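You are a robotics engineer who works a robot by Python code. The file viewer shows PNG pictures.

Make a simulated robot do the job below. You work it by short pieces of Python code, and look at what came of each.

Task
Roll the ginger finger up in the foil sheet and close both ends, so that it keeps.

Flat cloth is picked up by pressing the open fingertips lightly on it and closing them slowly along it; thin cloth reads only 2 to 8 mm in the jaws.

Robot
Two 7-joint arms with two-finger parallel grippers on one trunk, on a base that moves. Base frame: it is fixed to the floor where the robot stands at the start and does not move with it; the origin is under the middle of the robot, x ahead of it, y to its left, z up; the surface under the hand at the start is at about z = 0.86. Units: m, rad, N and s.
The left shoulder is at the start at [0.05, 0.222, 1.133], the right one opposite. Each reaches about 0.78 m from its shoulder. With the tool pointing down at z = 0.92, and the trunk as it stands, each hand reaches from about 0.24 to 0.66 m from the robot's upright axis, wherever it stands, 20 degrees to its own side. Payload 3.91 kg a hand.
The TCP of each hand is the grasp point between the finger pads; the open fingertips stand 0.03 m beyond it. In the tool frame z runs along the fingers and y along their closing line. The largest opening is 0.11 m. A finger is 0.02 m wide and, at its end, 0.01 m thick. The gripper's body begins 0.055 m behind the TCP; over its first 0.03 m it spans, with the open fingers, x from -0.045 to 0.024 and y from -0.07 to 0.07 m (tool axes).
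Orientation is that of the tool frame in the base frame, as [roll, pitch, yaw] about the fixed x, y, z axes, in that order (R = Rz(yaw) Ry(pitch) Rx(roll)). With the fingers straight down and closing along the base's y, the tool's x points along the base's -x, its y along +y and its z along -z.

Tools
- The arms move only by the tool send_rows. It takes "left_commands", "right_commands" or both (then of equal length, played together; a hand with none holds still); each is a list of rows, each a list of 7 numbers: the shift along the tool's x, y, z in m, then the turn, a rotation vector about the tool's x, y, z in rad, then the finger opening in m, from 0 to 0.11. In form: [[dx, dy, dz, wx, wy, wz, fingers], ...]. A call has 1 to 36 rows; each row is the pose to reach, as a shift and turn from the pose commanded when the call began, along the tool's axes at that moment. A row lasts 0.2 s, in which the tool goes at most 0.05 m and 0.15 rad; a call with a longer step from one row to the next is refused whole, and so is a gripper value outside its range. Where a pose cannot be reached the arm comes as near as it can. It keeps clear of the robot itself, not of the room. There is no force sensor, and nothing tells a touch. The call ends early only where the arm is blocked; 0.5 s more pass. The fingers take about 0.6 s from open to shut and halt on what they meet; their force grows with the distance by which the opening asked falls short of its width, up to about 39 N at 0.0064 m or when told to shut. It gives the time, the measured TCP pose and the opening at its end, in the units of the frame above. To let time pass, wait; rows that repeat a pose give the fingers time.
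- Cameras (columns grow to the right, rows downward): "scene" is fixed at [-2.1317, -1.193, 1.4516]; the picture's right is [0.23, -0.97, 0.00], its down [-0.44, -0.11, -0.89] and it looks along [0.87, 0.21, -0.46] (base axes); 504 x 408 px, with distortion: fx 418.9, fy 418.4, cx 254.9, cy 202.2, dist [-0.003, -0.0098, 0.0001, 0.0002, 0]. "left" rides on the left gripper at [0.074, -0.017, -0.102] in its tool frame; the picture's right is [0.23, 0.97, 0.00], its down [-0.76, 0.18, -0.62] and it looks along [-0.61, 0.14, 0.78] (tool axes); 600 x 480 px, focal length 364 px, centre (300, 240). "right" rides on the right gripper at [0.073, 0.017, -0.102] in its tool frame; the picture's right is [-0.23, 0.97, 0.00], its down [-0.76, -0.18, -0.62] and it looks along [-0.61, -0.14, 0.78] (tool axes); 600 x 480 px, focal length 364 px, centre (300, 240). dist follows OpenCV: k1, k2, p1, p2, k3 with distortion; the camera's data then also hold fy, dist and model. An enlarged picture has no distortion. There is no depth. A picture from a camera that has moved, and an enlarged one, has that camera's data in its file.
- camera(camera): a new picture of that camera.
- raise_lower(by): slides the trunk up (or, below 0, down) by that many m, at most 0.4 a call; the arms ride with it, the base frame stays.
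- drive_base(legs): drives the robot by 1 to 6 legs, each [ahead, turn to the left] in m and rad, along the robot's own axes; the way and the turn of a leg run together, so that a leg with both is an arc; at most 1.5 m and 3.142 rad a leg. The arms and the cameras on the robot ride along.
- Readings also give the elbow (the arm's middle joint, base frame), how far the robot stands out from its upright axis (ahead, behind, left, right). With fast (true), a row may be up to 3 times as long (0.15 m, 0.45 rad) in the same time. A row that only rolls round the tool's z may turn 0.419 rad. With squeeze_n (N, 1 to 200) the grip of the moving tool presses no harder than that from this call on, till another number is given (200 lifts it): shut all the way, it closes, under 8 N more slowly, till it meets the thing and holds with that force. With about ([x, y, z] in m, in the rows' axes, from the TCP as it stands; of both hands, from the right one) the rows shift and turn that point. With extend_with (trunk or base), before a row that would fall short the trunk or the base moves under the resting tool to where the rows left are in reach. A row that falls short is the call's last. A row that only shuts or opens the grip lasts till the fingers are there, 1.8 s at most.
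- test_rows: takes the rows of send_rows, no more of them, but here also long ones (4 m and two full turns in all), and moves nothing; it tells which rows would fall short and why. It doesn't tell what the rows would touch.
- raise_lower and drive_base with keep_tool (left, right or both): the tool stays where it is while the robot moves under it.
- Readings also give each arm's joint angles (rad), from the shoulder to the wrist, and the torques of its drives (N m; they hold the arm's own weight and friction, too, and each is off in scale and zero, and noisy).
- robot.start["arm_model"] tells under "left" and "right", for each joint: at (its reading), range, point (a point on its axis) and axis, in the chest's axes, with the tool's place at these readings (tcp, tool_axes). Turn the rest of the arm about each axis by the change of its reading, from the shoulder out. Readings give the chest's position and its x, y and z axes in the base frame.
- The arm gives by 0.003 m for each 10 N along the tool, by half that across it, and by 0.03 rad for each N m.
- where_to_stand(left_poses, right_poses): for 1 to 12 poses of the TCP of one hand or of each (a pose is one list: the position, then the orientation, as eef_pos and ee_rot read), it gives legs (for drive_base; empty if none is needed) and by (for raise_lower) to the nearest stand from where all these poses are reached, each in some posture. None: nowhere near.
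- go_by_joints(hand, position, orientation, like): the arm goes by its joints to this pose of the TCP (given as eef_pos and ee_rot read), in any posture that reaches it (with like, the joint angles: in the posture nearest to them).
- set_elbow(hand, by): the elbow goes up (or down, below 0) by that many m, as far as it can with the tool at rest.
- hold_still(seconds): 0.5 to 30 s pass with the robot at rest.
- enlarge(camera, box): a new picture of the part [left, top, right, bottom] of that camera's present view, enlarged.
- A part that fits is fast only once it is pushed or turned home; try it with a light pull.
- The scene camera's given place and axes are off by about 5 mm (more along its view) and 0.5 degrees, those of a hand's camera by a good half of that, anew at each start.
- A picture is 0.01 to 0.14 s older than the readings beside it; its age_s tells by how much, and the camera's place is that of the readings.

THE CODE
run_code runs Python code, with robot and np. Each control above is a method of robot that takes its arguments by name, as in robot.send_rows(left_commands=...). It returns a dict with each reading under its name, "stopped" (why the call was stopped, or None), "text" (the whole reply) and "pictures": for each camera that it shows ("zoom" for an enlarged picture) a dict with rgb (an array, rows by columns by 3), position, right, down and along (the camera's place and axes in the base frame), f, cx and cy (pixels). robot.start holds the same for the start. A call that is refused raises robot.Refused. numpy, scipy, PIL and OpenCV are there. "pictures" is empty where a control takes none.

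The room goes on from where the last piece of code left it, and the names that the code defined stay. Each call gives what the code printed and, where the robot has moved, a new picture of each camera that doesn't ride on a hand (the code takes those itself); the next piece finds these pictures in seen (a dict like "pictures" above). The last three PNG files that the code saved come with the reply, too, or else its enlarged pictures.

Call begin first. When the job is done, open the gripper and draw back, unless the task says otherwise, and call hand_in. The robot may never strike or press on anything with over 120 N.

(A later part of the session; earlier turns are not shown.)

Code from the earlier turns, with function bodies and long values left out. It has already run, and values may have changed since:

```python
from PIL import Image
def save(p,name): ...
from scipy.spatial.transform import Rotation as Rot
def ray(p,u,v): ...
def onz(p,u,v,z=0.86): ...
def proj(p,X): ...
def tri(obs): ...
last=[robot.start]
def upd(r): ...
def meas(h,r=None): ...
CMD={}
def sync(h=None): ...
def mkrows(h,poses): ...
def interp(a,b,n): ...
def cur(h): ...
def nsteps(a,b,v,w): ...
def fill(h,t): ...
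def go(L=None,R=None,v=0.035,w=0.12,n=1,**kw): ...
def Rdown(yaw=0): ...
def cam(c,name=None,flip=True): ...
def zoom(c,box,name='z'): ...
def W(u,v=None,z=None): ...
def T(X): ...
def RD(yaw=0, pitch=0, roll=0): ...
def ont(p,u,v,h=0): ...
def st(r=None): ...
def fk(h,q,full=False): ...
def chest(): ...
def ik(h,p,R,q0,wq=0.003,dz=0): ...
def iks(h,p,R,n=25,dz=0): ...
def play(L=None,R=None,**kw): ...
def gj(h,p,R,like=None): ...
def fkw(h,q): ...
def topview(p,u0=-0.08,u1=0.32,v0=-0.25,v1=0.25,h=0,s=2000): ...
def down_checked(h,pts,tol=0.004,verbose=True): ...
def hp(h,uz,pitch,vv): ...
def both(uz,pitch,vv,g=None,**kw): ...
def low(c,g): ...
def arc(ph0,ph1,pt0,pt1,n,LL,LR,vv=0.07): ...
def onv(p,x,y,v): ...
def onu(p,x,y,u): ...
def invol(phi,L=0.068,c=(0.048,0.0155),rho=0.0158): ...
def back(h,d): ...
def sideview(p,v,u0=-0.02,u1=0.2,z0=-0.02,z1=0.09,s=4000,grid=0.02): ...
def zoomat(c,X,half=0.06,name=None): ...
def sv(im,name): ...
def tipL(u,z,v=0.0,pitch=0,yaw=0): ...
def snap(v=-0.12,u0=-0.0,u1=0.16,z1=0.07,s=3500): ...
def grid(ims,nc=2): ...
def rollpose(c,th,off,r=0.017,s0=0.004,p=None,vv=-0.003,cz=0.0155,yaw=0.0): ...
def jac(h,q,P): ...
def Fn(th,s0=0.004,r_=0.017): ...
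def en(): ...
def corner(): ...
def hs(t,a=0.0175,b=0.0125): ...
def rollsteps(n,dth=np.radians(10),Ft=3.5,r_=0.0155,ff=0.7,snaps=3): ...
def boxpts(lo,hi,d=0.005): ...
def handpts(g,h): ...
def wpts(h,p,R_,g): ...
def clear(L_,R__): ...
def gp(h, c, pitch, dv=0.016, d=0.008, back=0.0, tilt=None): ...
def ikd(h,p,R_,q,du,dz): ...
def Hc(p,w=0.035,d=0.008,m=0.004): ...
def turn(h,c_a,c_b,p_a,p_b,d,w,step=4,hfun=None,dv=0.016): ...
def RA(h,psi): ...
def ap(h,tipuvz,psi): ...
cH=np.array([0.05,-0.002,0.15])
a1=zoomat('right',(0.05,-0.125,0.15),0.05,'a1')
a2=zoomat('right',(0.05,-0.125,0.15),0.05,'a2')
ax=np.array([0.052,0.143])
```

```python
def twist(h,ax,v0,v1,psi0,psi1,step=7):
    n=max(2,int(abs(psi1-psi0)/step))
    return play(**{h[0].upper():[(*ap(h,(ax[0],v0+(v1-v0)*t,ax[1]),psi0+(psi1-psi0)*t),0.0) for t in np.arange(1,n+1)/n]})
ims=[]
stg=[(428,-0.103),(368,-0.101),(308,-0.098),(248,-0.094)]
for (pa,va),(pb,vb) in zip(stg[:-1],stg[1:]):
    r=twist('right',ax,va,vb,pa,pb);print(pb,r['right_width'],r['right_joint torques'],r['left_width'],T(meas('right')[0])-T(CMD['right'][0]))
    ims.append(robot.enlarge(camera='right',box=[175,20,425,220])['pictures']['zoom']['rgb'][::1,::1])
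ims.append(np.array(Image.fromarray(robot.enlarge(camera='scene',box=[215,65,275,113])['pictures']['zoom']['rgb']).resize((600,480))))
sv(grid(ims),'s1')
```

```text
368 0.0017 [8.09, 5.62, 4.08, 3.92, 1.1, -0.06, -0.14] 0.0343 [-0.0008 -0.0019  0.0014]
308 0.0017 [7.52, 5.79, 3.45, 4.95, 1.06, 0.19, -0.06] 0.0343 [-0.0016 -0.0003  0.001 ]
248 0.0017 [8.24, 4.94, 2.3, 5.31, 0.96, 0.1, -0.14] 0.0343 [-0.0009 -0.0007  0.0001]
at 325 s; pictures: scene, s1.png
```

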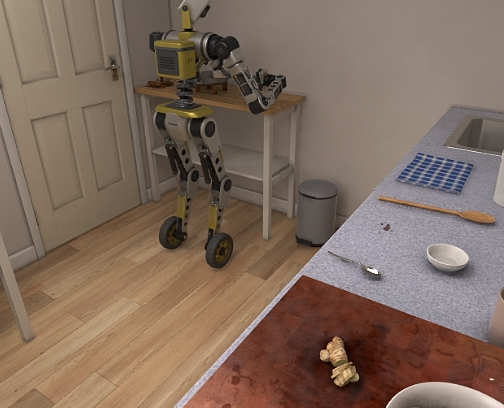

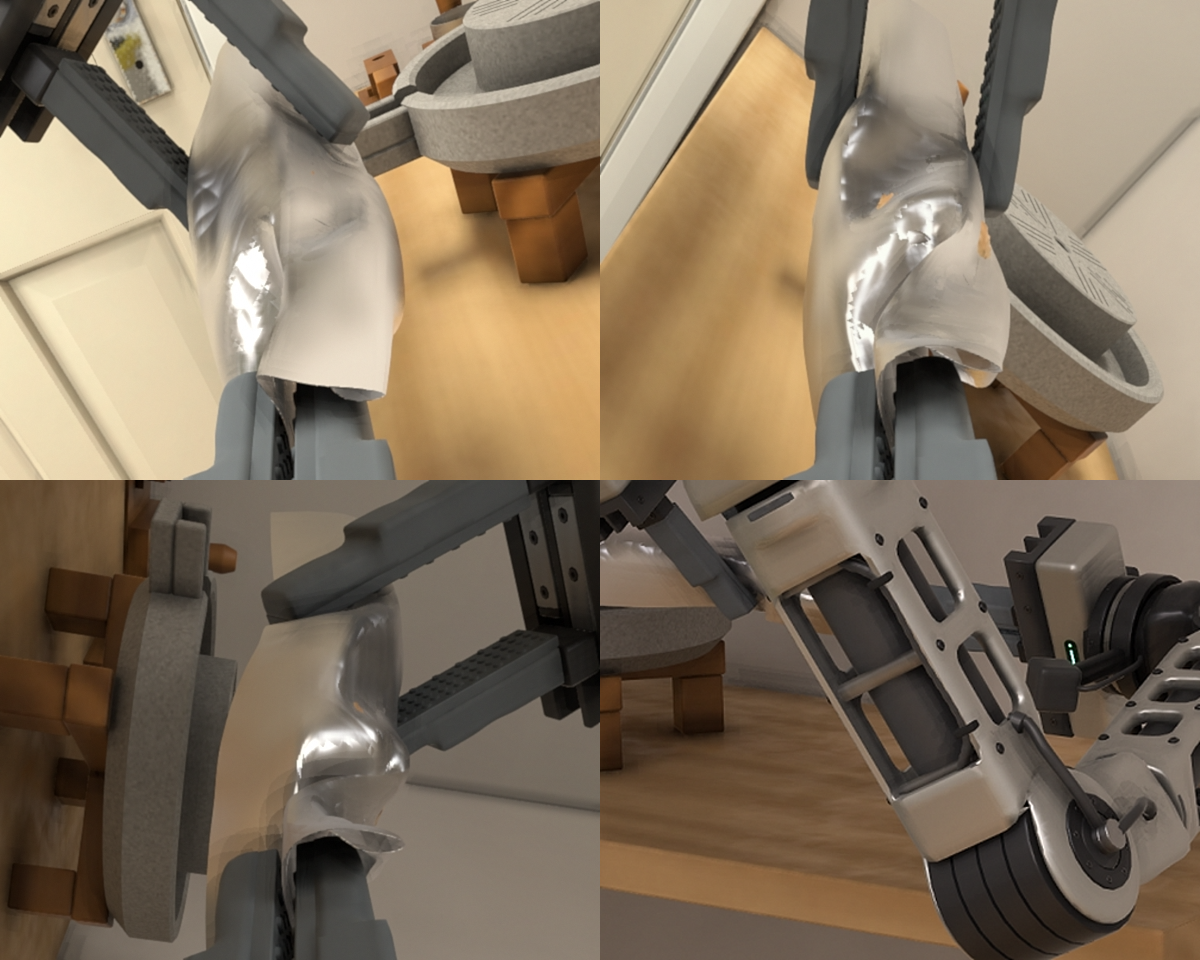

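```python
ims=[]
stg=[(248,-0.094),(200,-0.091),(155,-0.088),(110,-0.085)]
for (pa,va),(pb,vb) in zip(stg[:-1],stg[1:]):
    r=twist('right',ax,va,vb,pa,pb);print(pb,r['right_width'],r['right_joint torques'],r['left_width'],T(meas('right')[0])-T(CMD['right'][0]),T(r['right_elbow']))
    ims.append(robot.enlarge(camera='right',box=[175,20,425,220])['pictures']['zoom']['rgb'][::1,::1])
ims.append(np.array(Image.fromarray(robot.enlarge(camera='scene',box=[215,65,275,113])['pictures']['zoom']['rgb']).resize((600,480))))
sv(grid(ims),'s1');st()
```

```text
200 0.0017 [7.58, 3.12, 1.61, 5.05, 1.03, 0.12, -0.07] 0.0343 [-0.001  -0.0012  0.0011] [-0.228  -0.3294  0.0748]
155 0.0017 [8.4, 3.45, 0.91, 5.6, 0.98, 0.28, -0.06] 0.0343 [-0.0002 -0.0007  0.0013] [-0.2296 -0.3108  0.0692]
110 0.0017 [8.86, 3.09, 0.51, 5.75, 1.01, 0.26, -0.09] 0.0343 [-0.0001 -0.0025  0.    ] [-0.2241 -0.2923  0.0639]
left [0.04   0.026  0.1677] w 0.0343 err [ 0.0004  0.0003 -0.0004] rot [-0.003 -0.001  0.001] q [ 1.42  0.69 -1.53  2.3   0.92 -1.18  0.01]
right [ 0.0519 -0.1175  0.143 ] w 0.0017 err [-0.0001 -0.0025  0.    ] rot [-0.001 -0.001  0.002] q [ 0.17  0.23  0.08  1.73  1.81 -1.61 -2.45]
stopped None t 330.0 chest [-0.3468 -0.0022  0.3454]
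at 330 s; pictures: scene, s1.png
```

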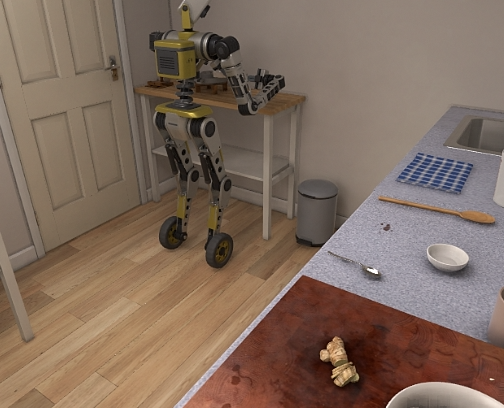

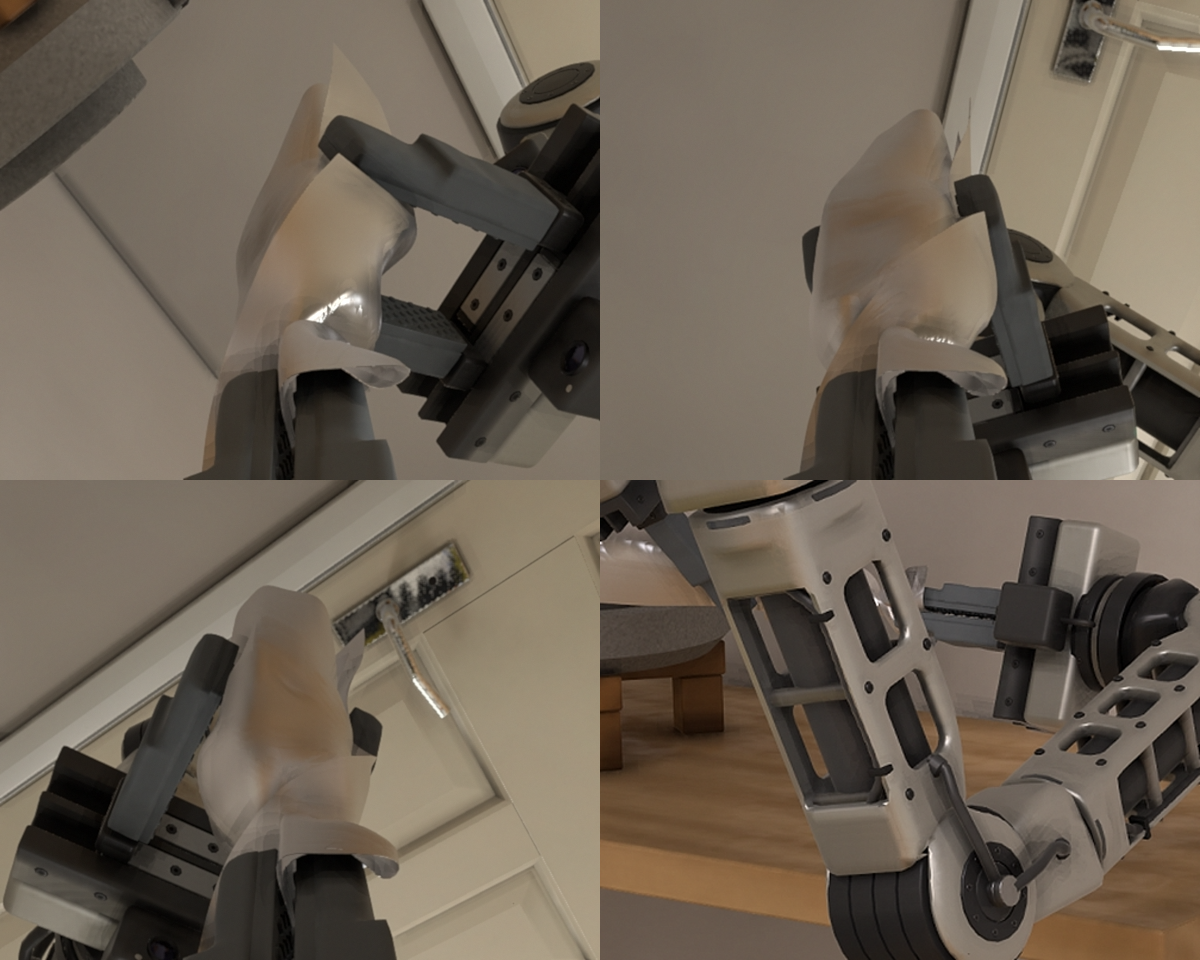

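```python
go(R=(None,None,0.012),n=4);go(R=(None,None,0.05),n=6)
ims=[robot.enlarge(camera='right',box=[175,20,425,220])['pictures']['zoom']['rgb']]
go(R=ap('right',(ax[0],-0.14,ax[1]),110),v=0.008)
go(R=(None,None,0.09),n=2)
for psi in [110,200,290,380]:
    go(R=ap('right',(ax[0],-0.14,ax[1]),psi),w=0.14)
    ims.append(zoomat('right',(0.05,-0.07,0.145),0.055)['rgb'])
ims.append(np.array(Image.fromarray(robot.enlarge(camera='scene',box=[215,65,275,113])['pictures']['zoom']['rgb']).resize((600,480))))
ims=[np.array(Image.fromarray(x).resize((500,400))) for x in ims]
sv(grid(ims,3),'s1');st()
```

```text
left [0.04   0.0261 0.1678] w 0.0343 err [ 0.0004  0.0004 -0.0003] rot [-0.002  0.     0.002] q [ 1.42  0.69 -1.54  2.3   0.92 -1.18  0.01]
right [ 0.0522 -0.1714  0.1433] w 0.0901 err [ 0.0002 -0.0014  0.0003] rot [-0.    -0.     0.002] q [ 0.31  0.92 -0.52  1.66  2.54 -1.19  1.86]
stopped None t 349.3 chest [-0.3454 -0.0014  0.3459]
at 349 s; pictures: scene, s1.png
```

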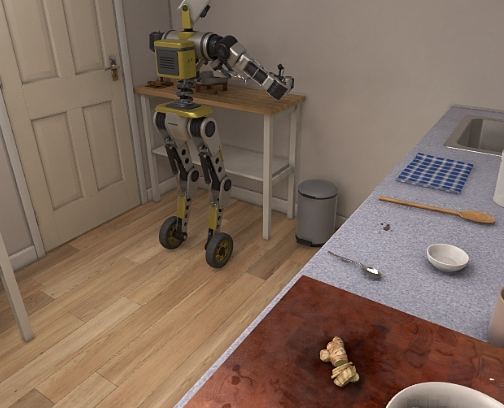

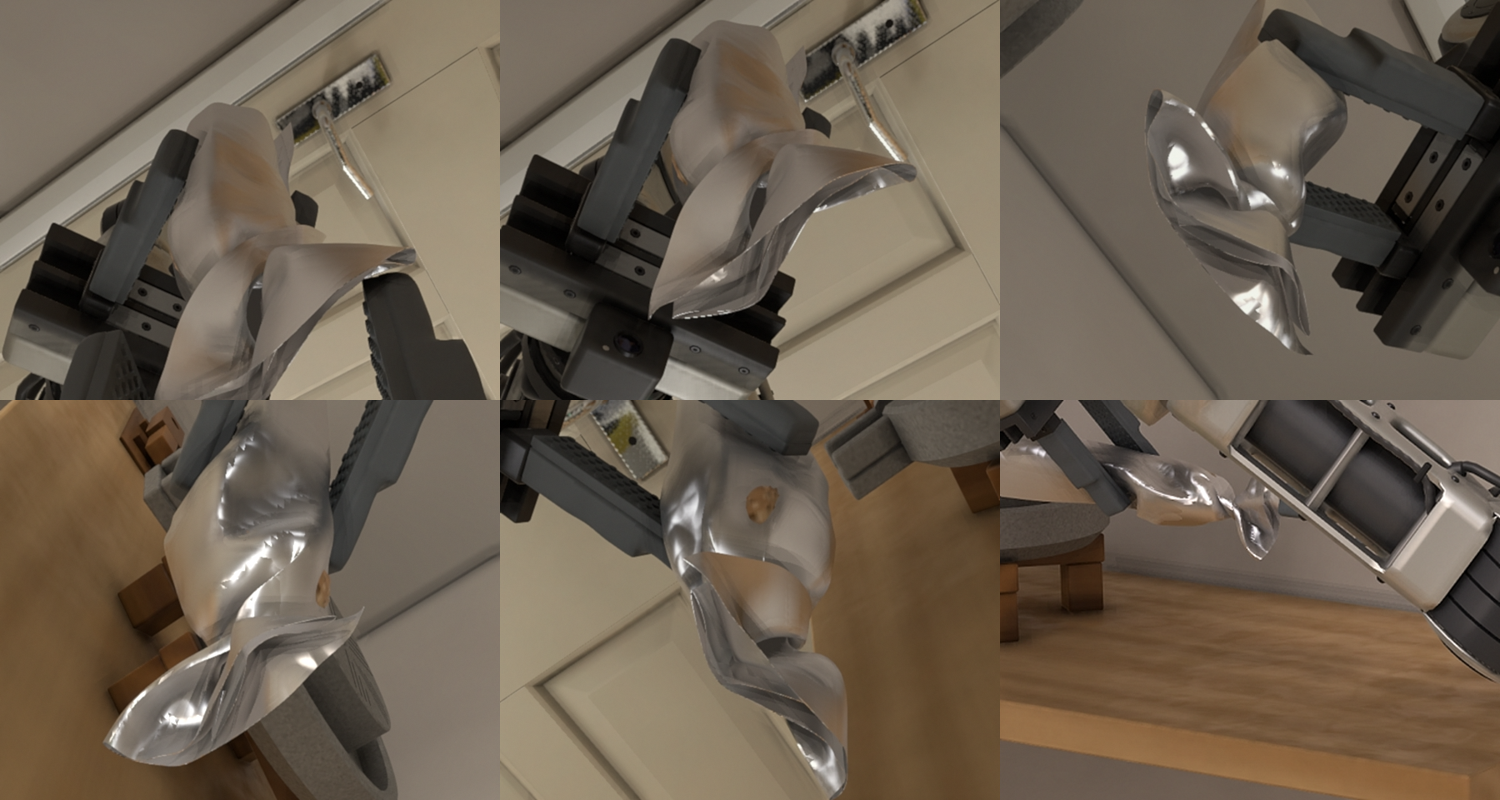

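```python
q=zoomat('right',(0.05,-0.07,0.145),0.055)
o,d=ray(q,(762-500)*1.2,(503-400)*1.2)
p0=robot.camera(camera='right')['pictures']['right'];uv=proj(p0,o+d*0.2);print(uv)
z1=zoom('right',[uv[0]-50,uv[1]-40,uv[0]+50,uv[1]+40],'z1')
go(R=(W(0.075,-0.105,0.19),RD(np.pi/2,-0.4,0.35),0.11),v=0.02,w=0.1) if False else None
for dv_ in [-0.03,-0.04,-0.05]: print(onv(q,(762-500)*1.2,(503-400)*1.2,dv_))
b=zoom('left',[200,130,420,306],'zl')
```

```text
[298.2095  80.1682]
[ 0.057  -0.03    0.1519]
[ 0.0585 -0.04    0.1541]
[ 0.06   -0.05    0.1563]
at 349 s; pictures: z1.png, zl.png
```

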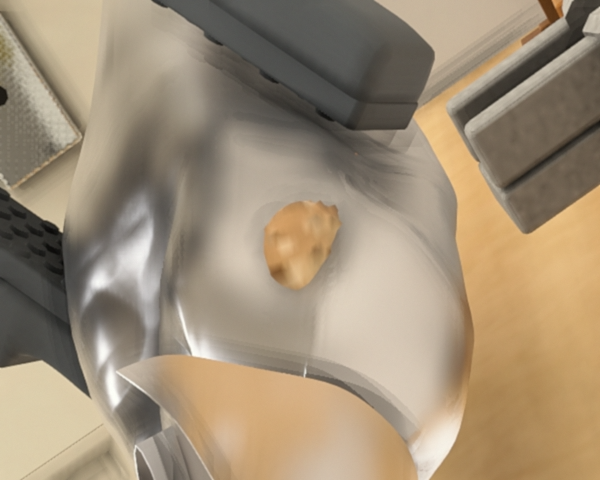

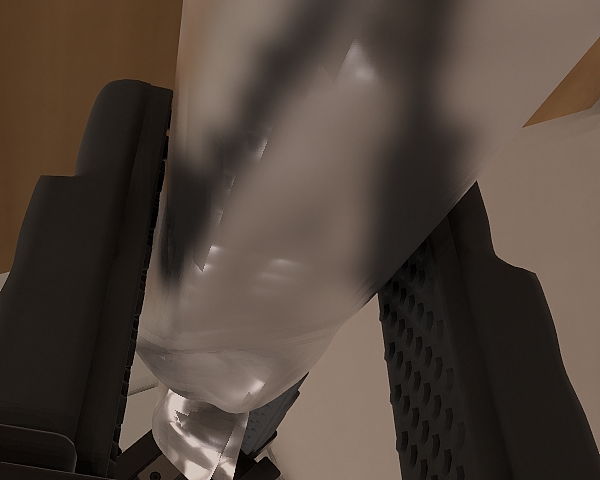

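```python
go(R=ap('right',(ax[0],-0.17,ax[1]+0.005),380),v=0.02)
for psi in [300,220,180]: go(R=ap('right',(ax[0],-0.17,ax[1]+0.005),psi),w=0.14)
cH=np.array([0.06,-0.002,0.13])
go(L=gp('left',cH,10,d=0.007,dv=0.018),R=(W(0.06,-0.18,0.2),RD(np.pi/2,0,0.9),0.07),v=0.012,w=0.08)
T30=np.radians(30)
print('clear',clear((*meas('left'),0.034),(*gp('right',cH,10,dv=0.021,tilt=T30),0.06)))
go(R=(*gp('right',cH,10,dv=0.021,tilt=T30,back=0.075),0.062),v=0.02)
go(R=gp('right',cH,10,dv=0.021,tilt=T30,back=0.04),v=0.01);st()
a=cam('right','a');zoom('scene',[210,60,280,105],'z3')
```

```text
clear 0.015020537679602097
left [0.0568 0.0264 0.1499] w 0.0343 err [ 0.0004  0.0007 -0.0006] rot [-0.001 -0.004 -0.   ] q [ 1.42  0.65 -1.49  2.03  1.37 -1.16 -0.22]
right [ 0.0514 -0.0551  0.1811] w 0.0619 err [ 0.0007 -0.0011 -0.0018] rot [ 0.    -0.002 -0.002] q [ 0.82  0.51 -0.69  2.11  1.2  -1.68 -0.44]
stopped None t 361.1 chest [-0.3454 -0.0019  0.3457]
at 361 s; pictures: scene, a.png, z3.png
```

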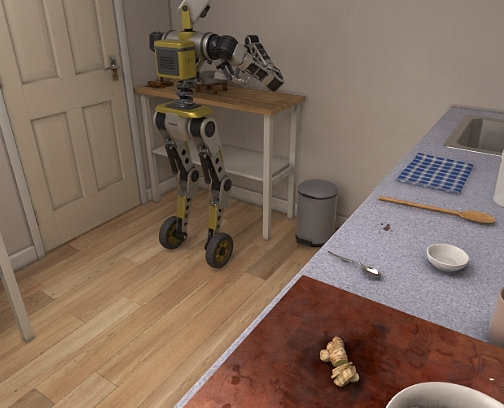

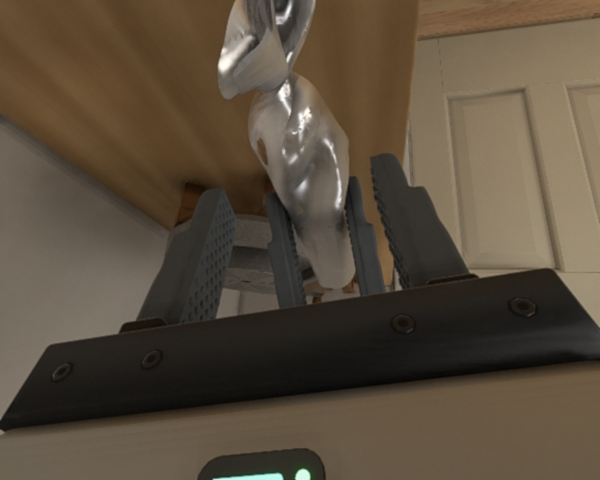

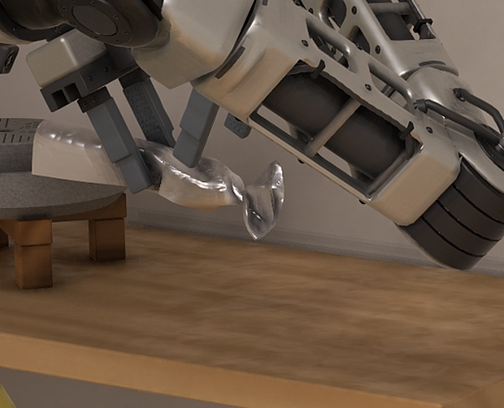

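```python
cR=cH+[0,0,-0.002]
go(R=gp('right',cR,10,dv=0.021,tilt=T30,d=0.009),v=0.006)
go(R=(None,None,0.0),squeeze_n=12);st()
w=last[0]['right_width']
a=cam('right','a')
if 0.028<w<0.042:
    go(L=(None,None,0.056),n=4)
    go(L=gp('left',cH,10,d=0.007,dv=0.018,back=0.06),v=0.008);st()
b=cam('left','b');zoom('scene',[210,60,280,105],'z3')
```

```text
left [0.0563 0.0266 0.1497] w 0.034 err [-0.0001  0.0009 -0.0008] rot [ 0.004 -0.004 -0.002] q [ 1.42  0.65 -1.49  2.03  1.38 -1.16 -0.23]
right [ 0.056  -0.0358  0.1465] w 0.0347 err [-0.0008 -0.0023  0.0006] rot [-0.004 -0.001 -0.002] q [ 0.77  0.48 -0.77  2.05  1.1  -1.6  -0.47]
stopped None t 365.4 chest [-0.3455 -0.0019  0.3457]
left [0.0469 0.0503 0.2049] w 0.0564 err [-0.     -0.0007  0.0008] rot [-0.001  0.001  0.001] q [ 1.5   0.73 -1.41  2.09  1.52 -1.23 -0.25]
right [ 0.056  -0.0344  0.1444] w 0.0342 err [-0.0008 -0.0009 -0.0015] rot [-0.004  0.001 -0.002] q [ 0.76  0.48 -0.77  2.05  1.09 -1.59 -0.47]
stopped None t 368.9 chest [-0.3456 -0.0019  0.3502]
at 369 s; pictures: scene, a.png, b.png, z3.png
```

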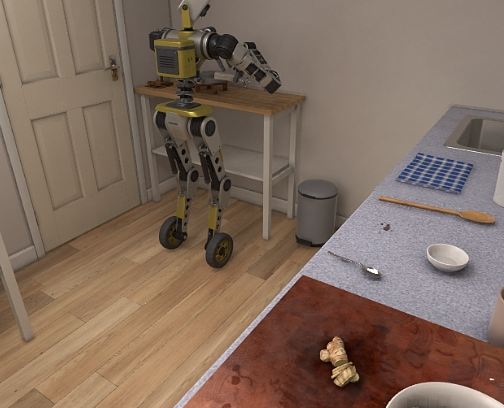

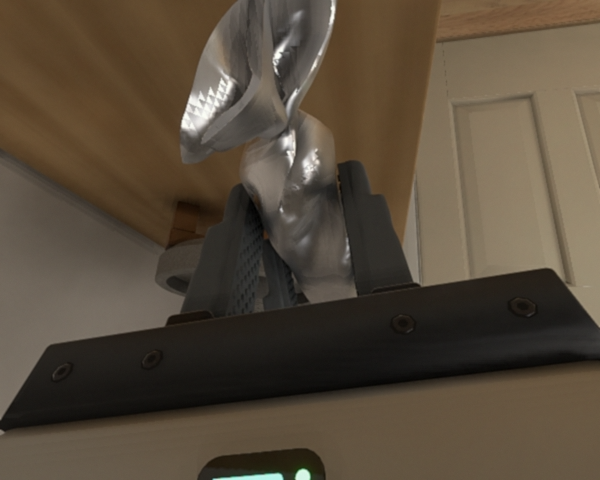

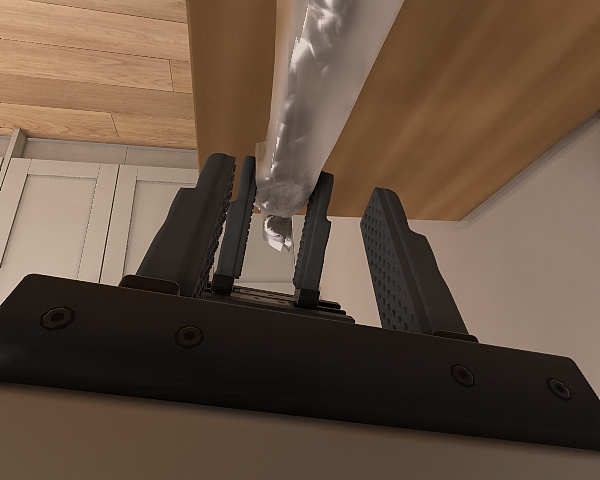

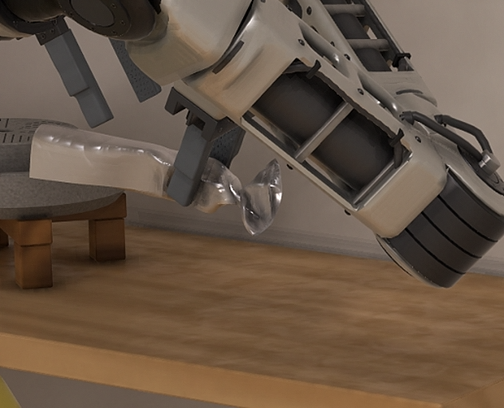

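```python
cH2=np.array([0.03,-0.07,0.20])
q=np.array(last[0]['right_joint angles'])
for pt in [10,35,-15,-35]:
    q2,e=ik('right',*gp('right',cH2,pt,dv=0.021,tilt=T30,d=0.009),q);print('R',pt,q2.round(2),round(e,3))
q=np.array(last[0]['left_joint angles'])
q,e=ik('left',W(0.03,0.14,0.24),RD(-np.pi/2,0,-0.9),q)
for psi in [180,240,300,360,428,360,300,240,180,110]:
    q,e=ik('left',*ap('left',(0.03,0.07,0.20),psi),q);pts=fkw('left',q)[2];print(psi,q.round(2),round(e,3),T(pts[3]).round(2),T(pts[5]).round(2))
```

```text
R 10 [ 0.82  0.65 -0.56  2.22  1.37 -1.73 -0.41] 0.0
R 35 [ 0.96  0.96 -0.9   2.46  1.08 -1.26 -0.38] 0.044
R -15 [ 0.91  0.54 -0.59  1.9   1.65 -1.9  -0.32] 0.0
R -35 [ 0.98  0.51 -0.69  1.63  1.88 -1.96 -0.26] 0.0
180 [ 0.56  1.02 -0.84  1.93  2.66 -0.85 -1.59] 0.0 [-0.2   0.47  0.21] [0.03 0.29 0.2 ]
240 [ 0.72  1.08 -1.06  1.93  2.81 -0.81 -0.68] 0.0 [-0.19  0.48  0.24] [0.03 0.29 0.2 ]
300 [ 0.72  1.08 -1.06  1.93  2.81 -0.81  0.37] 0.0 [-0.19  0.48  0.24] [0.03 0.29 0.2 ]
360 [ 0.72  1.08 -1.06  1.93  2.81 -0.81  1.42] 0.0 [-0.19  0.48  0.24] [0.03 0.29 0.2 ]
428 [ 0.72  1.08 -1.06  1.93  2.81 -0.81  2.6 ] 0.0 [-0.19  0.48  0.24] [0.03 0.29 0.2 ]
360 [ 0.51  1.   -0.77  1.93  2.6  -0.87  1.59] 0.0 [-0.2   0.46  0.21] [0.03 0.29 0.2 ]
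300 [ 0.36  0.88 -0.54  1.93  2.41 -0.96  0.7 ] 0.0 [-0.21  0.44  0.17] [0.03 0.29 0.2 ]
240 [ 0.26  0.74 -0.35  1.93  2.23 -1.08 -0.22] 0.0 [-0.22  0.42  0.14] [0.03 0.29 0.2 ]
180 [ 0.2   0.59 -0.21  1.93  2.09 -1.21 -1.17] 0.0 [-0.23  0.38  0.11] [0.03 0.29 0.2 ]
110 [ 0.18  0.44 -0.09  1.93  1.97 -1.35 -2.32] 0.0 [-0.23  0.35  0.09] [0.03 0.29 0.2 ]
at 369 s; pictures: none, as the robot has not moved
```

```python
go(L=(W(0.04,0.11,0.27),RD(-np.pi/2,0,-0.7),0.07),v=0.02)
go(R=gp('right',cH2,10,dv=0.021,tilt=T30,d=0.009),v=0.012)
go(L=(W(0.03,0.15,0.23),RD(-np.pi/2,0,-1.1)),v=0.02)
go(L=ap('left',(0.03,0.10,0.20),180),v=0.02);st()
a1=zoomat('left',(0.03,0.06,0.2),0.06,'a1')
go(L=ap('left',(0.03,0.10,0.20),280),w=0.14)
a2=zoomat('left',(0.03,0.06,0.2),0.06,'a2')
go(L=ap('left',(0.03,0.10,0.20),370),w=0.14);st()
a3=zoomat('left',(0.03,0.06,0.2),0.06,'a3')
sv(np.hstack([sideview(x,0.06,u0=-0.02,u1=0.08,z0=0.15,z1=0.25,s=4500,grid=0.01) for x in (a1,a2,a3)]),'s1')
```

```text
left [0.0302 0.129  0.1998] w 0.07 err [ 0.0002 -0.001  -0.0002] rot [ 0.    -0.004  0.009] q [ 0.59  1.12 -0.89  1.92  2.79 -0.9  -1.69]
right [ 0.0264 -0.1035  0.2175] w 0.0342 err [-0.0004 -0.002  -0.0004] rot [-0.004  0.001 -0.002] q [ 0.84  0.67 -0.57  2.22  1.4  -1.72 -0.41]
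stopped None t 375.2 chest [-0.3449 -0.0013  0.3469]
left [0.0293 0.1313 0.2   ] w 0.07 err [-0.0007  0.0013  0.    ] rot [ 0.002  0.001 -0.002] q [ 0.36  0.99 -0.56  1.91  2.55 -1.    1.83]
right [ 0.0265 -0.1036  0.2176] w 0.0342 err [-0.0004 -0.0021 -0.0003] rot [-0.004 -0.001 -0.002] q [ 0.85  0.67 -0.57  2.22  1.4  -1.72 -0.4 ]
stopped None t 381.2 chest [-0.3448 -0.0013  0.3467]
at 381 s; pictures: scene, a2.png, a3.png, s1.png
```

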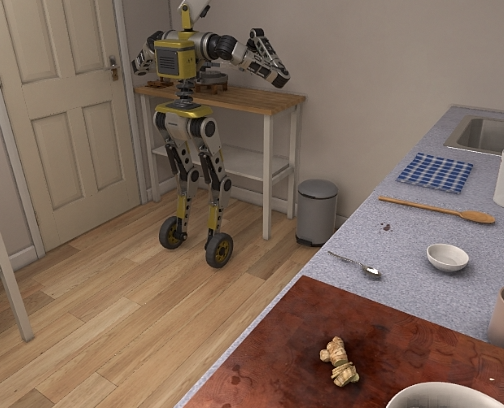

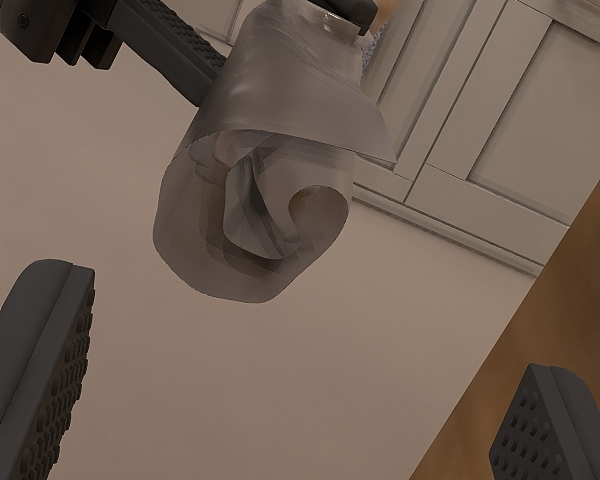

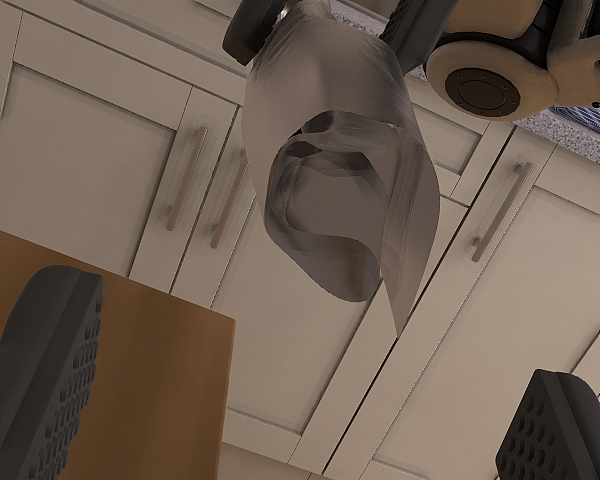

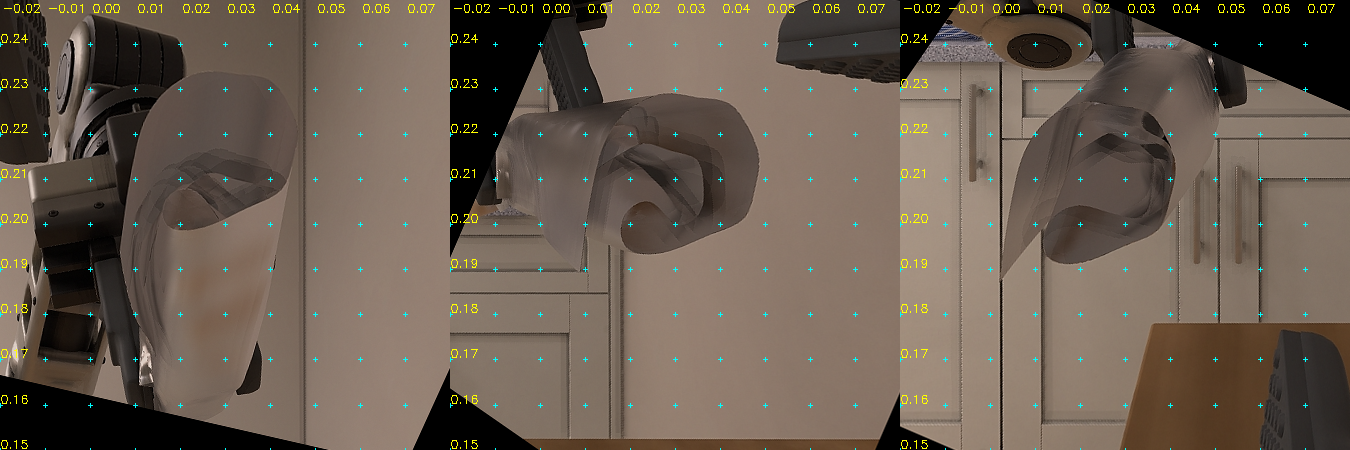

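```python
axl=np.array([0.025,0.2105])
go(L=(*ap('left',(axl[0],0.085,axl[1]),390),0.062),v=0.01)
go(L=ap('left',(axl[0],0.039,axl[1]),390),v=0.006)
a=cam('left','a0')
go(L=(None,None,0.015),n=9,squeeze_n=15);go(L=(None,None,0.0));st()
a=cam('left','a');b=cam('right','b')
```

```text
left [0.0259 0.0691 0.2095] w 0.0014 err [ 0.0009  0.0001 -0.001 ] rot [ 0.002  0.001 -0.002] q [ 0.5   0.91 -0.72  1.99  2.44 -0.81  2.28]
right [ 0.0265 -0.1034  0.2174] w 0.0342 err [-0.0004 -0.0019 -0.0005] rot [-0.004  0.001 -0.002] q [ 0.85  0.67 -0.57  2.22  1.4  -1.72 -0.4 ]
stopped None t 389.5 chest [-0.3458 -0.0017  0.3457]
at 390 s; pictures: scene, a0.png, a.png, b.png
```

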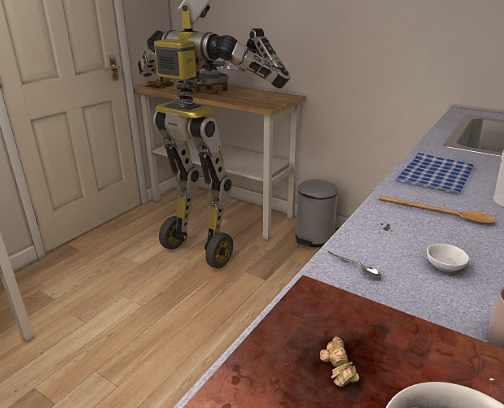

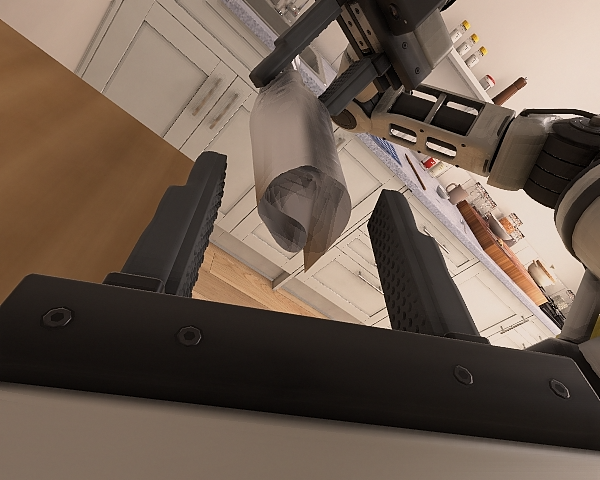

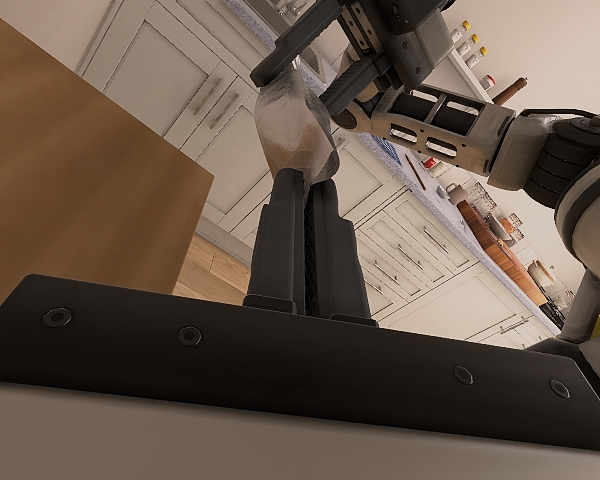

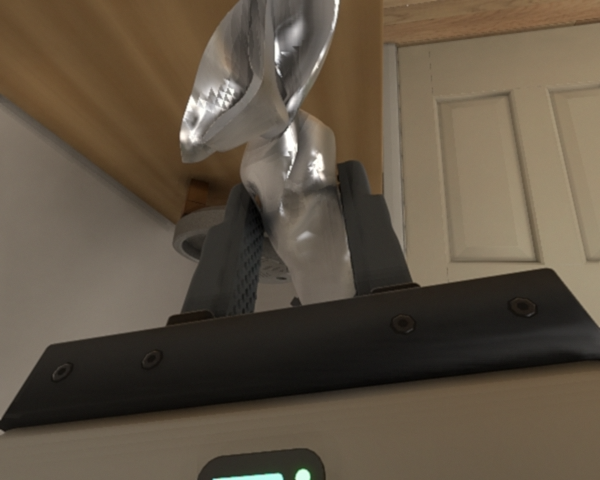

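```python
ims=[]
stg=[(390,0.039),(330,0.036),(270,0.032),(210,0.027)]
for (pa,va),(pb,vb) in zip(stg[:-1],stg[1:]):
    r=twist('left',axl,va,vb,pa,pb);print(pb,r['left_width'],r['left_joint torques'],r['right_width'],T(meas('left')[0])-T(CMD['left'][0]),T(r['left_elbow']))
    ims.append(robot.enlarge(camera='left',box=[175,20,425,220])['pictures']['zoom']['rgb'])
ims=[np.array(Image.fromarray(x).resize((500,400))) for x in ims]
sv(grid(ims,3),'s1')
```

```text
330 0.0014 [8.91, 4.7, 4.2, 3.6, 0.65, 0.25, 0.08] 0.0342 [ 0.0001 -0.0007  0.0004] [-0.2043  0.4191  0.147 ]
270 0.0014 [8.6, 4.05, 4.09, 4.01, 0.67, 0.45, 0.1] 0.0342 [ 0.0006 -0.0013 -0.0002] [-0.2124  0.3869  0.1135]
210 0.0014 [8.22, 2.26, 3.45, 3.85, 0.74, 0.47, 0.03] 0.0339 [ 0.0012  0.0003 -0.0007] [-0.2152  0.3527  0.0908]
at 396 s; pictures: scene, s1.png
```

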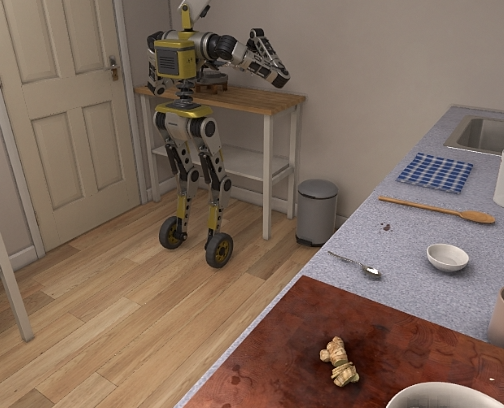

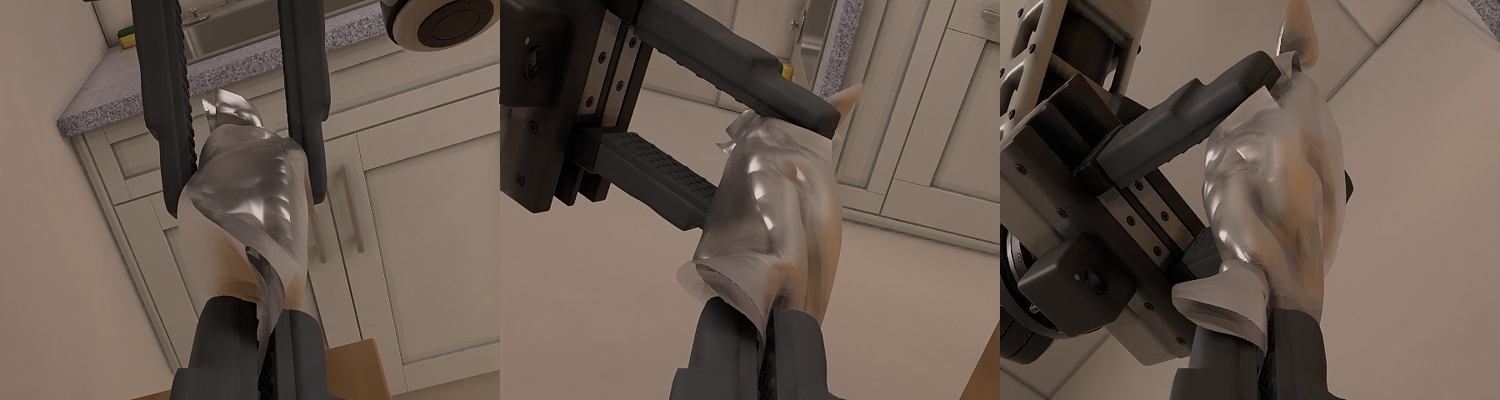

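```python
ims=[]
stg=[(210,0.027),(150,0.023),(95,0.019)]
for (pa,va),(pb,vb) in zip(stg[:-1],stg[1:]):
    r=twist('left',axl,va,vb,pa,pb);print(pb,r['left_width'],r['left_joint torques'],r['right_width'],T(meas('left')[0])-T(CMD['left'][0]),T(r['left_elbow']),r['left_joint angles'])
    ims.append(robot.enlarge(camera='left',box=[175,20,425,220])['pictures']['zoom']['rgb'])
# turn the holder forward about the roll's own axis
A0=W(0.030,-0.09,0.198);A1=W(axl[0],0.019,axl[1]);k=(A1-A0)/np.linalg.norm(A1-A0)
p0,R0=CMD['right']
play(R=[(A0+Rot.from_rotvec(k*t).apply(p0-A0),Rot.from_rotvec(k*t)*R0,0.0) for t in np.radians(np.arange(4,29,4))]);st()
ims.append(robot.enlarge(camera='left',box=[175,20,425,220])['pictures']['zoom']['rgb'])
ims=[np.array(Image.fromarray(x).resize((500,400))) for x in ims]
sv(grid(ims,3),'s1')
```

```text
150 0.0014 [7.91, 1.79, 2.63, 4.34, 0.79, 0.55, 0.09] 0.0339 [ 0.001  -0.0001  0.0001] [-0.219   0.3224  0.0759] [0.215, 0.356, -0.176, 1.993, 1.841, -1.278, -1.532]
95 0.0014 [7.51, 1.65, 2.3, 4.65, 0.86, 0.48, -0.03] 0.0339 [ 0.0001  0.0003 -0.0013] [-0.2219  0.2969  0.0681] [0.201, 0.274, -0.129, 1.998, 1.778, -1.346, -2.471]
left [0.0247 0.0494 0.2091] w 0.0014 err [-0.0003  0.0004 -0.0014] rot [-0.004  0.002 -0.003] q [ 0.2   0.27 -0.13  2.    1.78 -1.35 -2.47]
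right [ 0.037  -0.1031  0.2169] w 0.0341 err [-0.0002 -0.0021 -0.0003] rot [ 0.002 -0.002  0.003] q [ 1.08  0.65 -0.83  1.83  1.82 -1.76 -0.4 ]
stopped None t 401.3 chest [-0.346  -0.0018  0.347 ]
at 401 s; pictures: scene, s1.png
```

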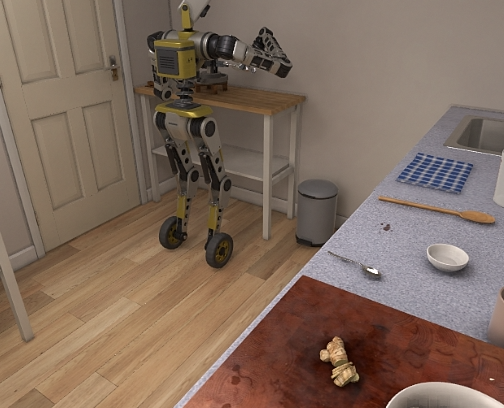

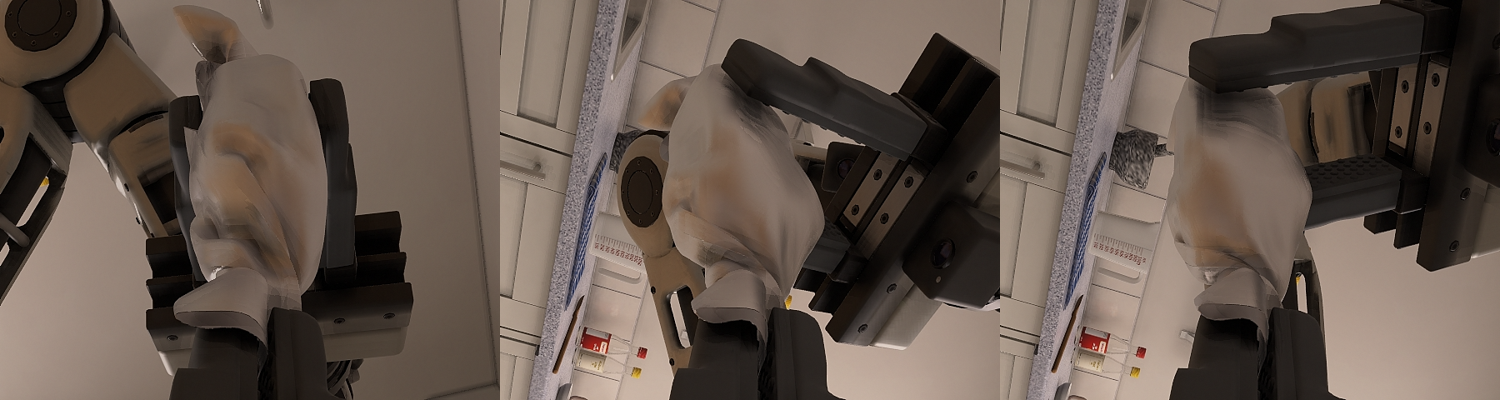

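```python
go(L=(None,None,0.012),n=4);go(L=(None,None,0.055),n=6)
go(L=ap('left',(axl[0],0.075,axl[1]),95),v=0.008)
go(L=(None,None,0.10),n=2)
ims=[]
for psi in [95,165,235,305,380]:
    go(L=ap('left',(axl[0],0.075,axl[1]),psi),w=0.14)
    ims.append(zoomat('left',(0.027,0.0,0.205),0.055)['rgb'])
ims.append(robot.enlarge(camera='scene',box=[205,50,265,98])['pictures']['zoom']['rgb'])
ims=[np.array(Image.fromarray(x).resize((500,400))) for x in ims]
sv(grid(ims,3),'s1');st()
```

```text
left [0.0245 0.1063 0.21  ] w 0.1 err [-0.0005  0.0013 -0.0005] rot [ 0.001 -0.003  0.001] q [ 0.45  1.   -0.67  1.97  2.56 -0.89  2.01]
right [ 0.0359 -0.1019  0.2176] w 0.0341 err [-0.0012 -0.0009  0.0004] rot [ 0.001 -0.004  0.001] q [ 1.08  0.65 -0.83  1.83  1.82 -1.76 -0.4 ]
stopped None t 421.5 chest [-0.3453 -0.0027  0.3471]
at 421 s; pictures: scene, s1.png
```

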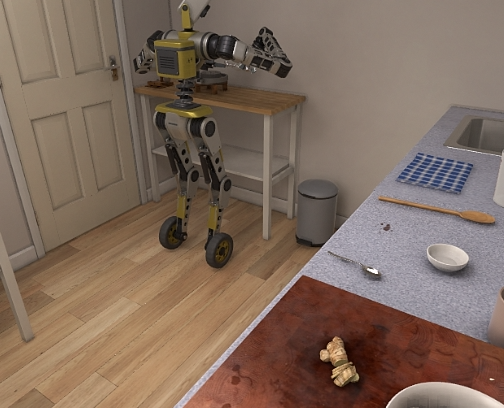

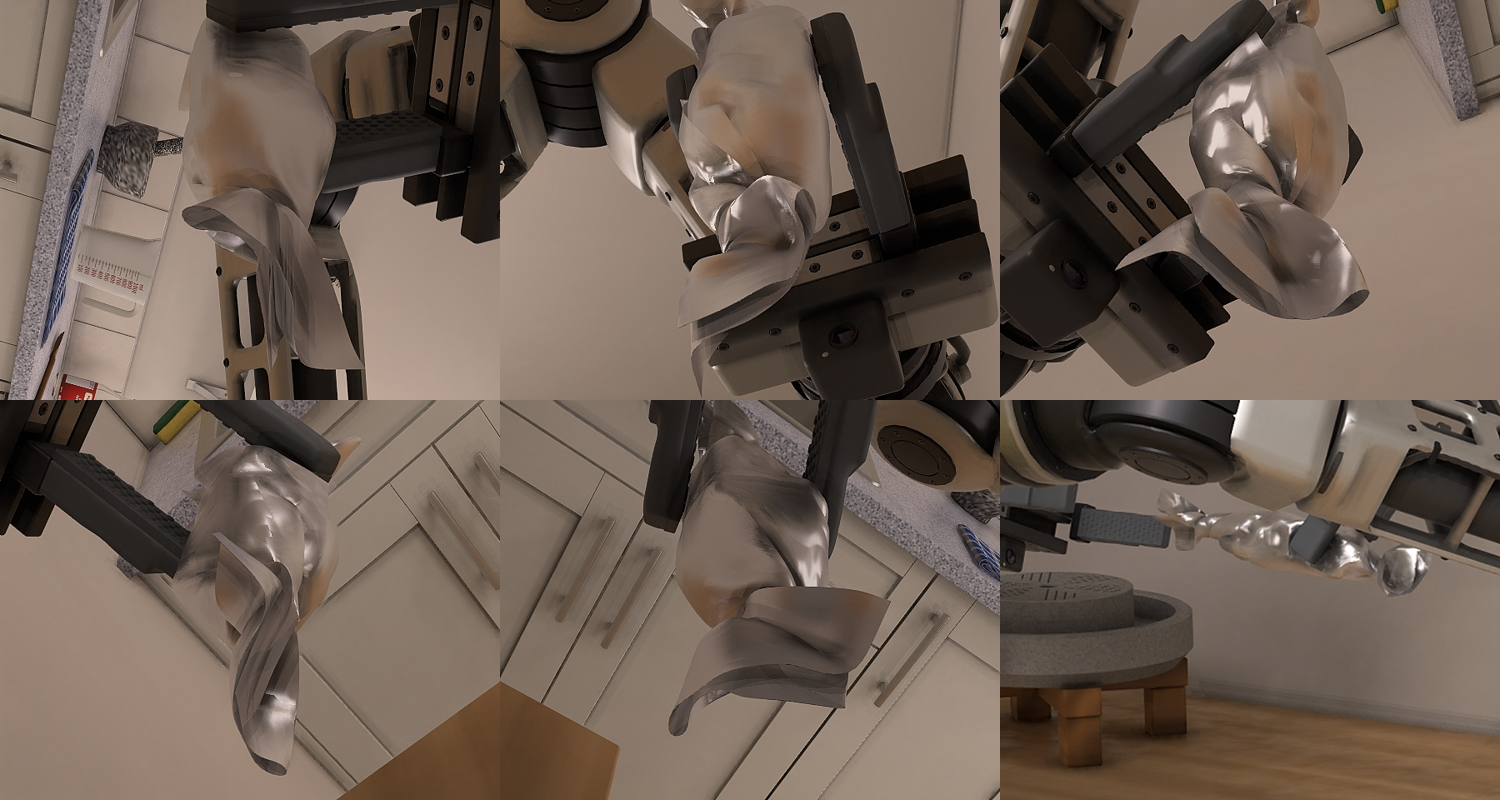

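```python
go(L=ap('left',(axl[0],0.12,axl[1]+0.01),380),v=0.02)
for psi in [300,220,180]: go(L=ap('left',(axl[0],0.12,axl[1]+0.01),psi),w=0.14)
cP=np.array([0.10,-0.03,0.06])
go(L=(W(0.06,0.16,0.24),RD(-np.pi/2,0,-0.8),0.11),v=0.02)
go(R=gp('right',cP,-10,dv=0.021,tilt=T30,d=0.009),v=0.012)
go(L=(W(0.09,0.10,0.19),RD(-np.pi/2,0,0.15),0.11),v=0.02);st()
b=zoomat('left',(0.10,0.03,0.06),0.08,'zl');zoom('scene',[215,68,280,115],'z3')
```

```text
left [0.0897 0.1018 0.1879] w 0.1101 err [-0.0003  0.0018 -0.0021] rot [-0.     0.001  0.001] q [ 1.46  0.45 -1.36  1.71  1.44 -1.89 -0.35]
right [ 0.1035 -0.0628  0.0779] w 0.0342 err [ 0.0004 -0.0013 -0.    ] rot [-0.005  0.     0.002] q [ 0.91  0.51 -0.97  1.55  1.46 -1.48 -0.69]
stopped None t 435.9 chest [-0.346  -0.0006  0.3524]
at 436 s; pictures: scene, zl.png, z3.png
```

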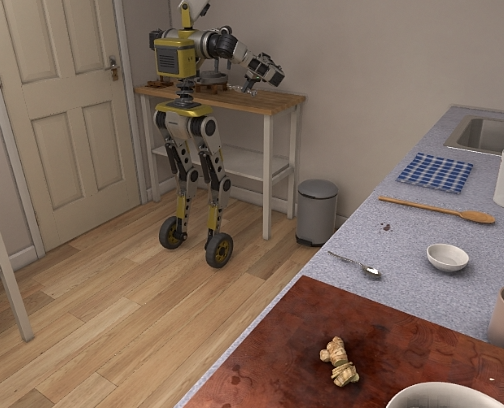

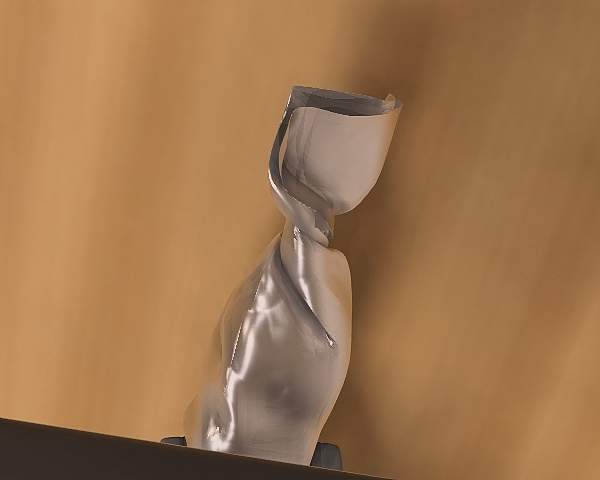

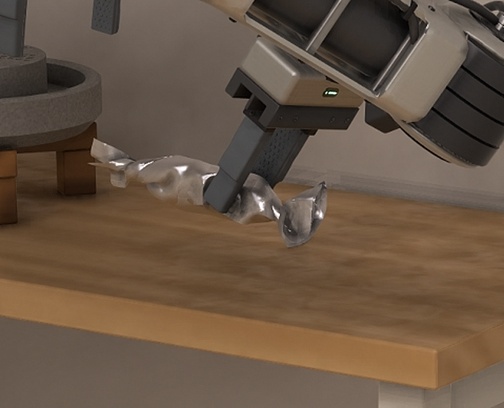

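```python
T26=np.radians(34)
go(L=(W(0.09,0.14,0.17),RD(-np.pi/2,0,-0.25),0.11),v=0.02)
go(R=gp('right',(0.10,-0.03,0.045),0,dv=0.021,tilt=T26,d=0.009),v=0.006)
for zz in [0.036,0.03,0.025,0.021,0.019,0.017]:
    r=go(R=gp('right',(0.10,-0.03,zz),0,dv=0.021,tilt=T26,d=0.009),v=0.003)
    e=T(meas('right')[0])-T(CMD['right'][0]);print(zz,e,r['right_joint torques'])
    if e[2]>0.0022:break
zoom('scene',[215,72,280,119],'z2');b=zoomat('left',(0.10,0.0,0.02),0.09,'zl')
```

```text
0.036 [-0.0015 -0.0026 -0.0014] [11.88, 1.92, 4.56, 3.99, 0.52, 0.43, -0.11]
0.03 [-0.0011 -0.0022 -0.0001] [11.95, 0.99, 4.5, 3.87, 0.5, 0.46, -0.12]
0.025 [-0.0008 -0.0014  0.0003] [11.78, 1.34, 4.39, 4.02, 0.49, 0.46, -0.11]
0.021 [ 0.0001 -0.0023  0.0001] [11.59, 1.41, 4.45, 3.7, 0.54, 0.46, -0.14]
0.019 [-0.0008 -0.0027 -0.    ] [11.81, 1.02, 4.4, 3.79, 0.55, 0.37, -0.13]
0.017 [-0.0009 -0.0014  0.0009] [11.18, 1.22, 4.01, 3.43, 0.42, 0.36, -0.15]
at 443 s; pictures: scene, z2.png, zl.png
```

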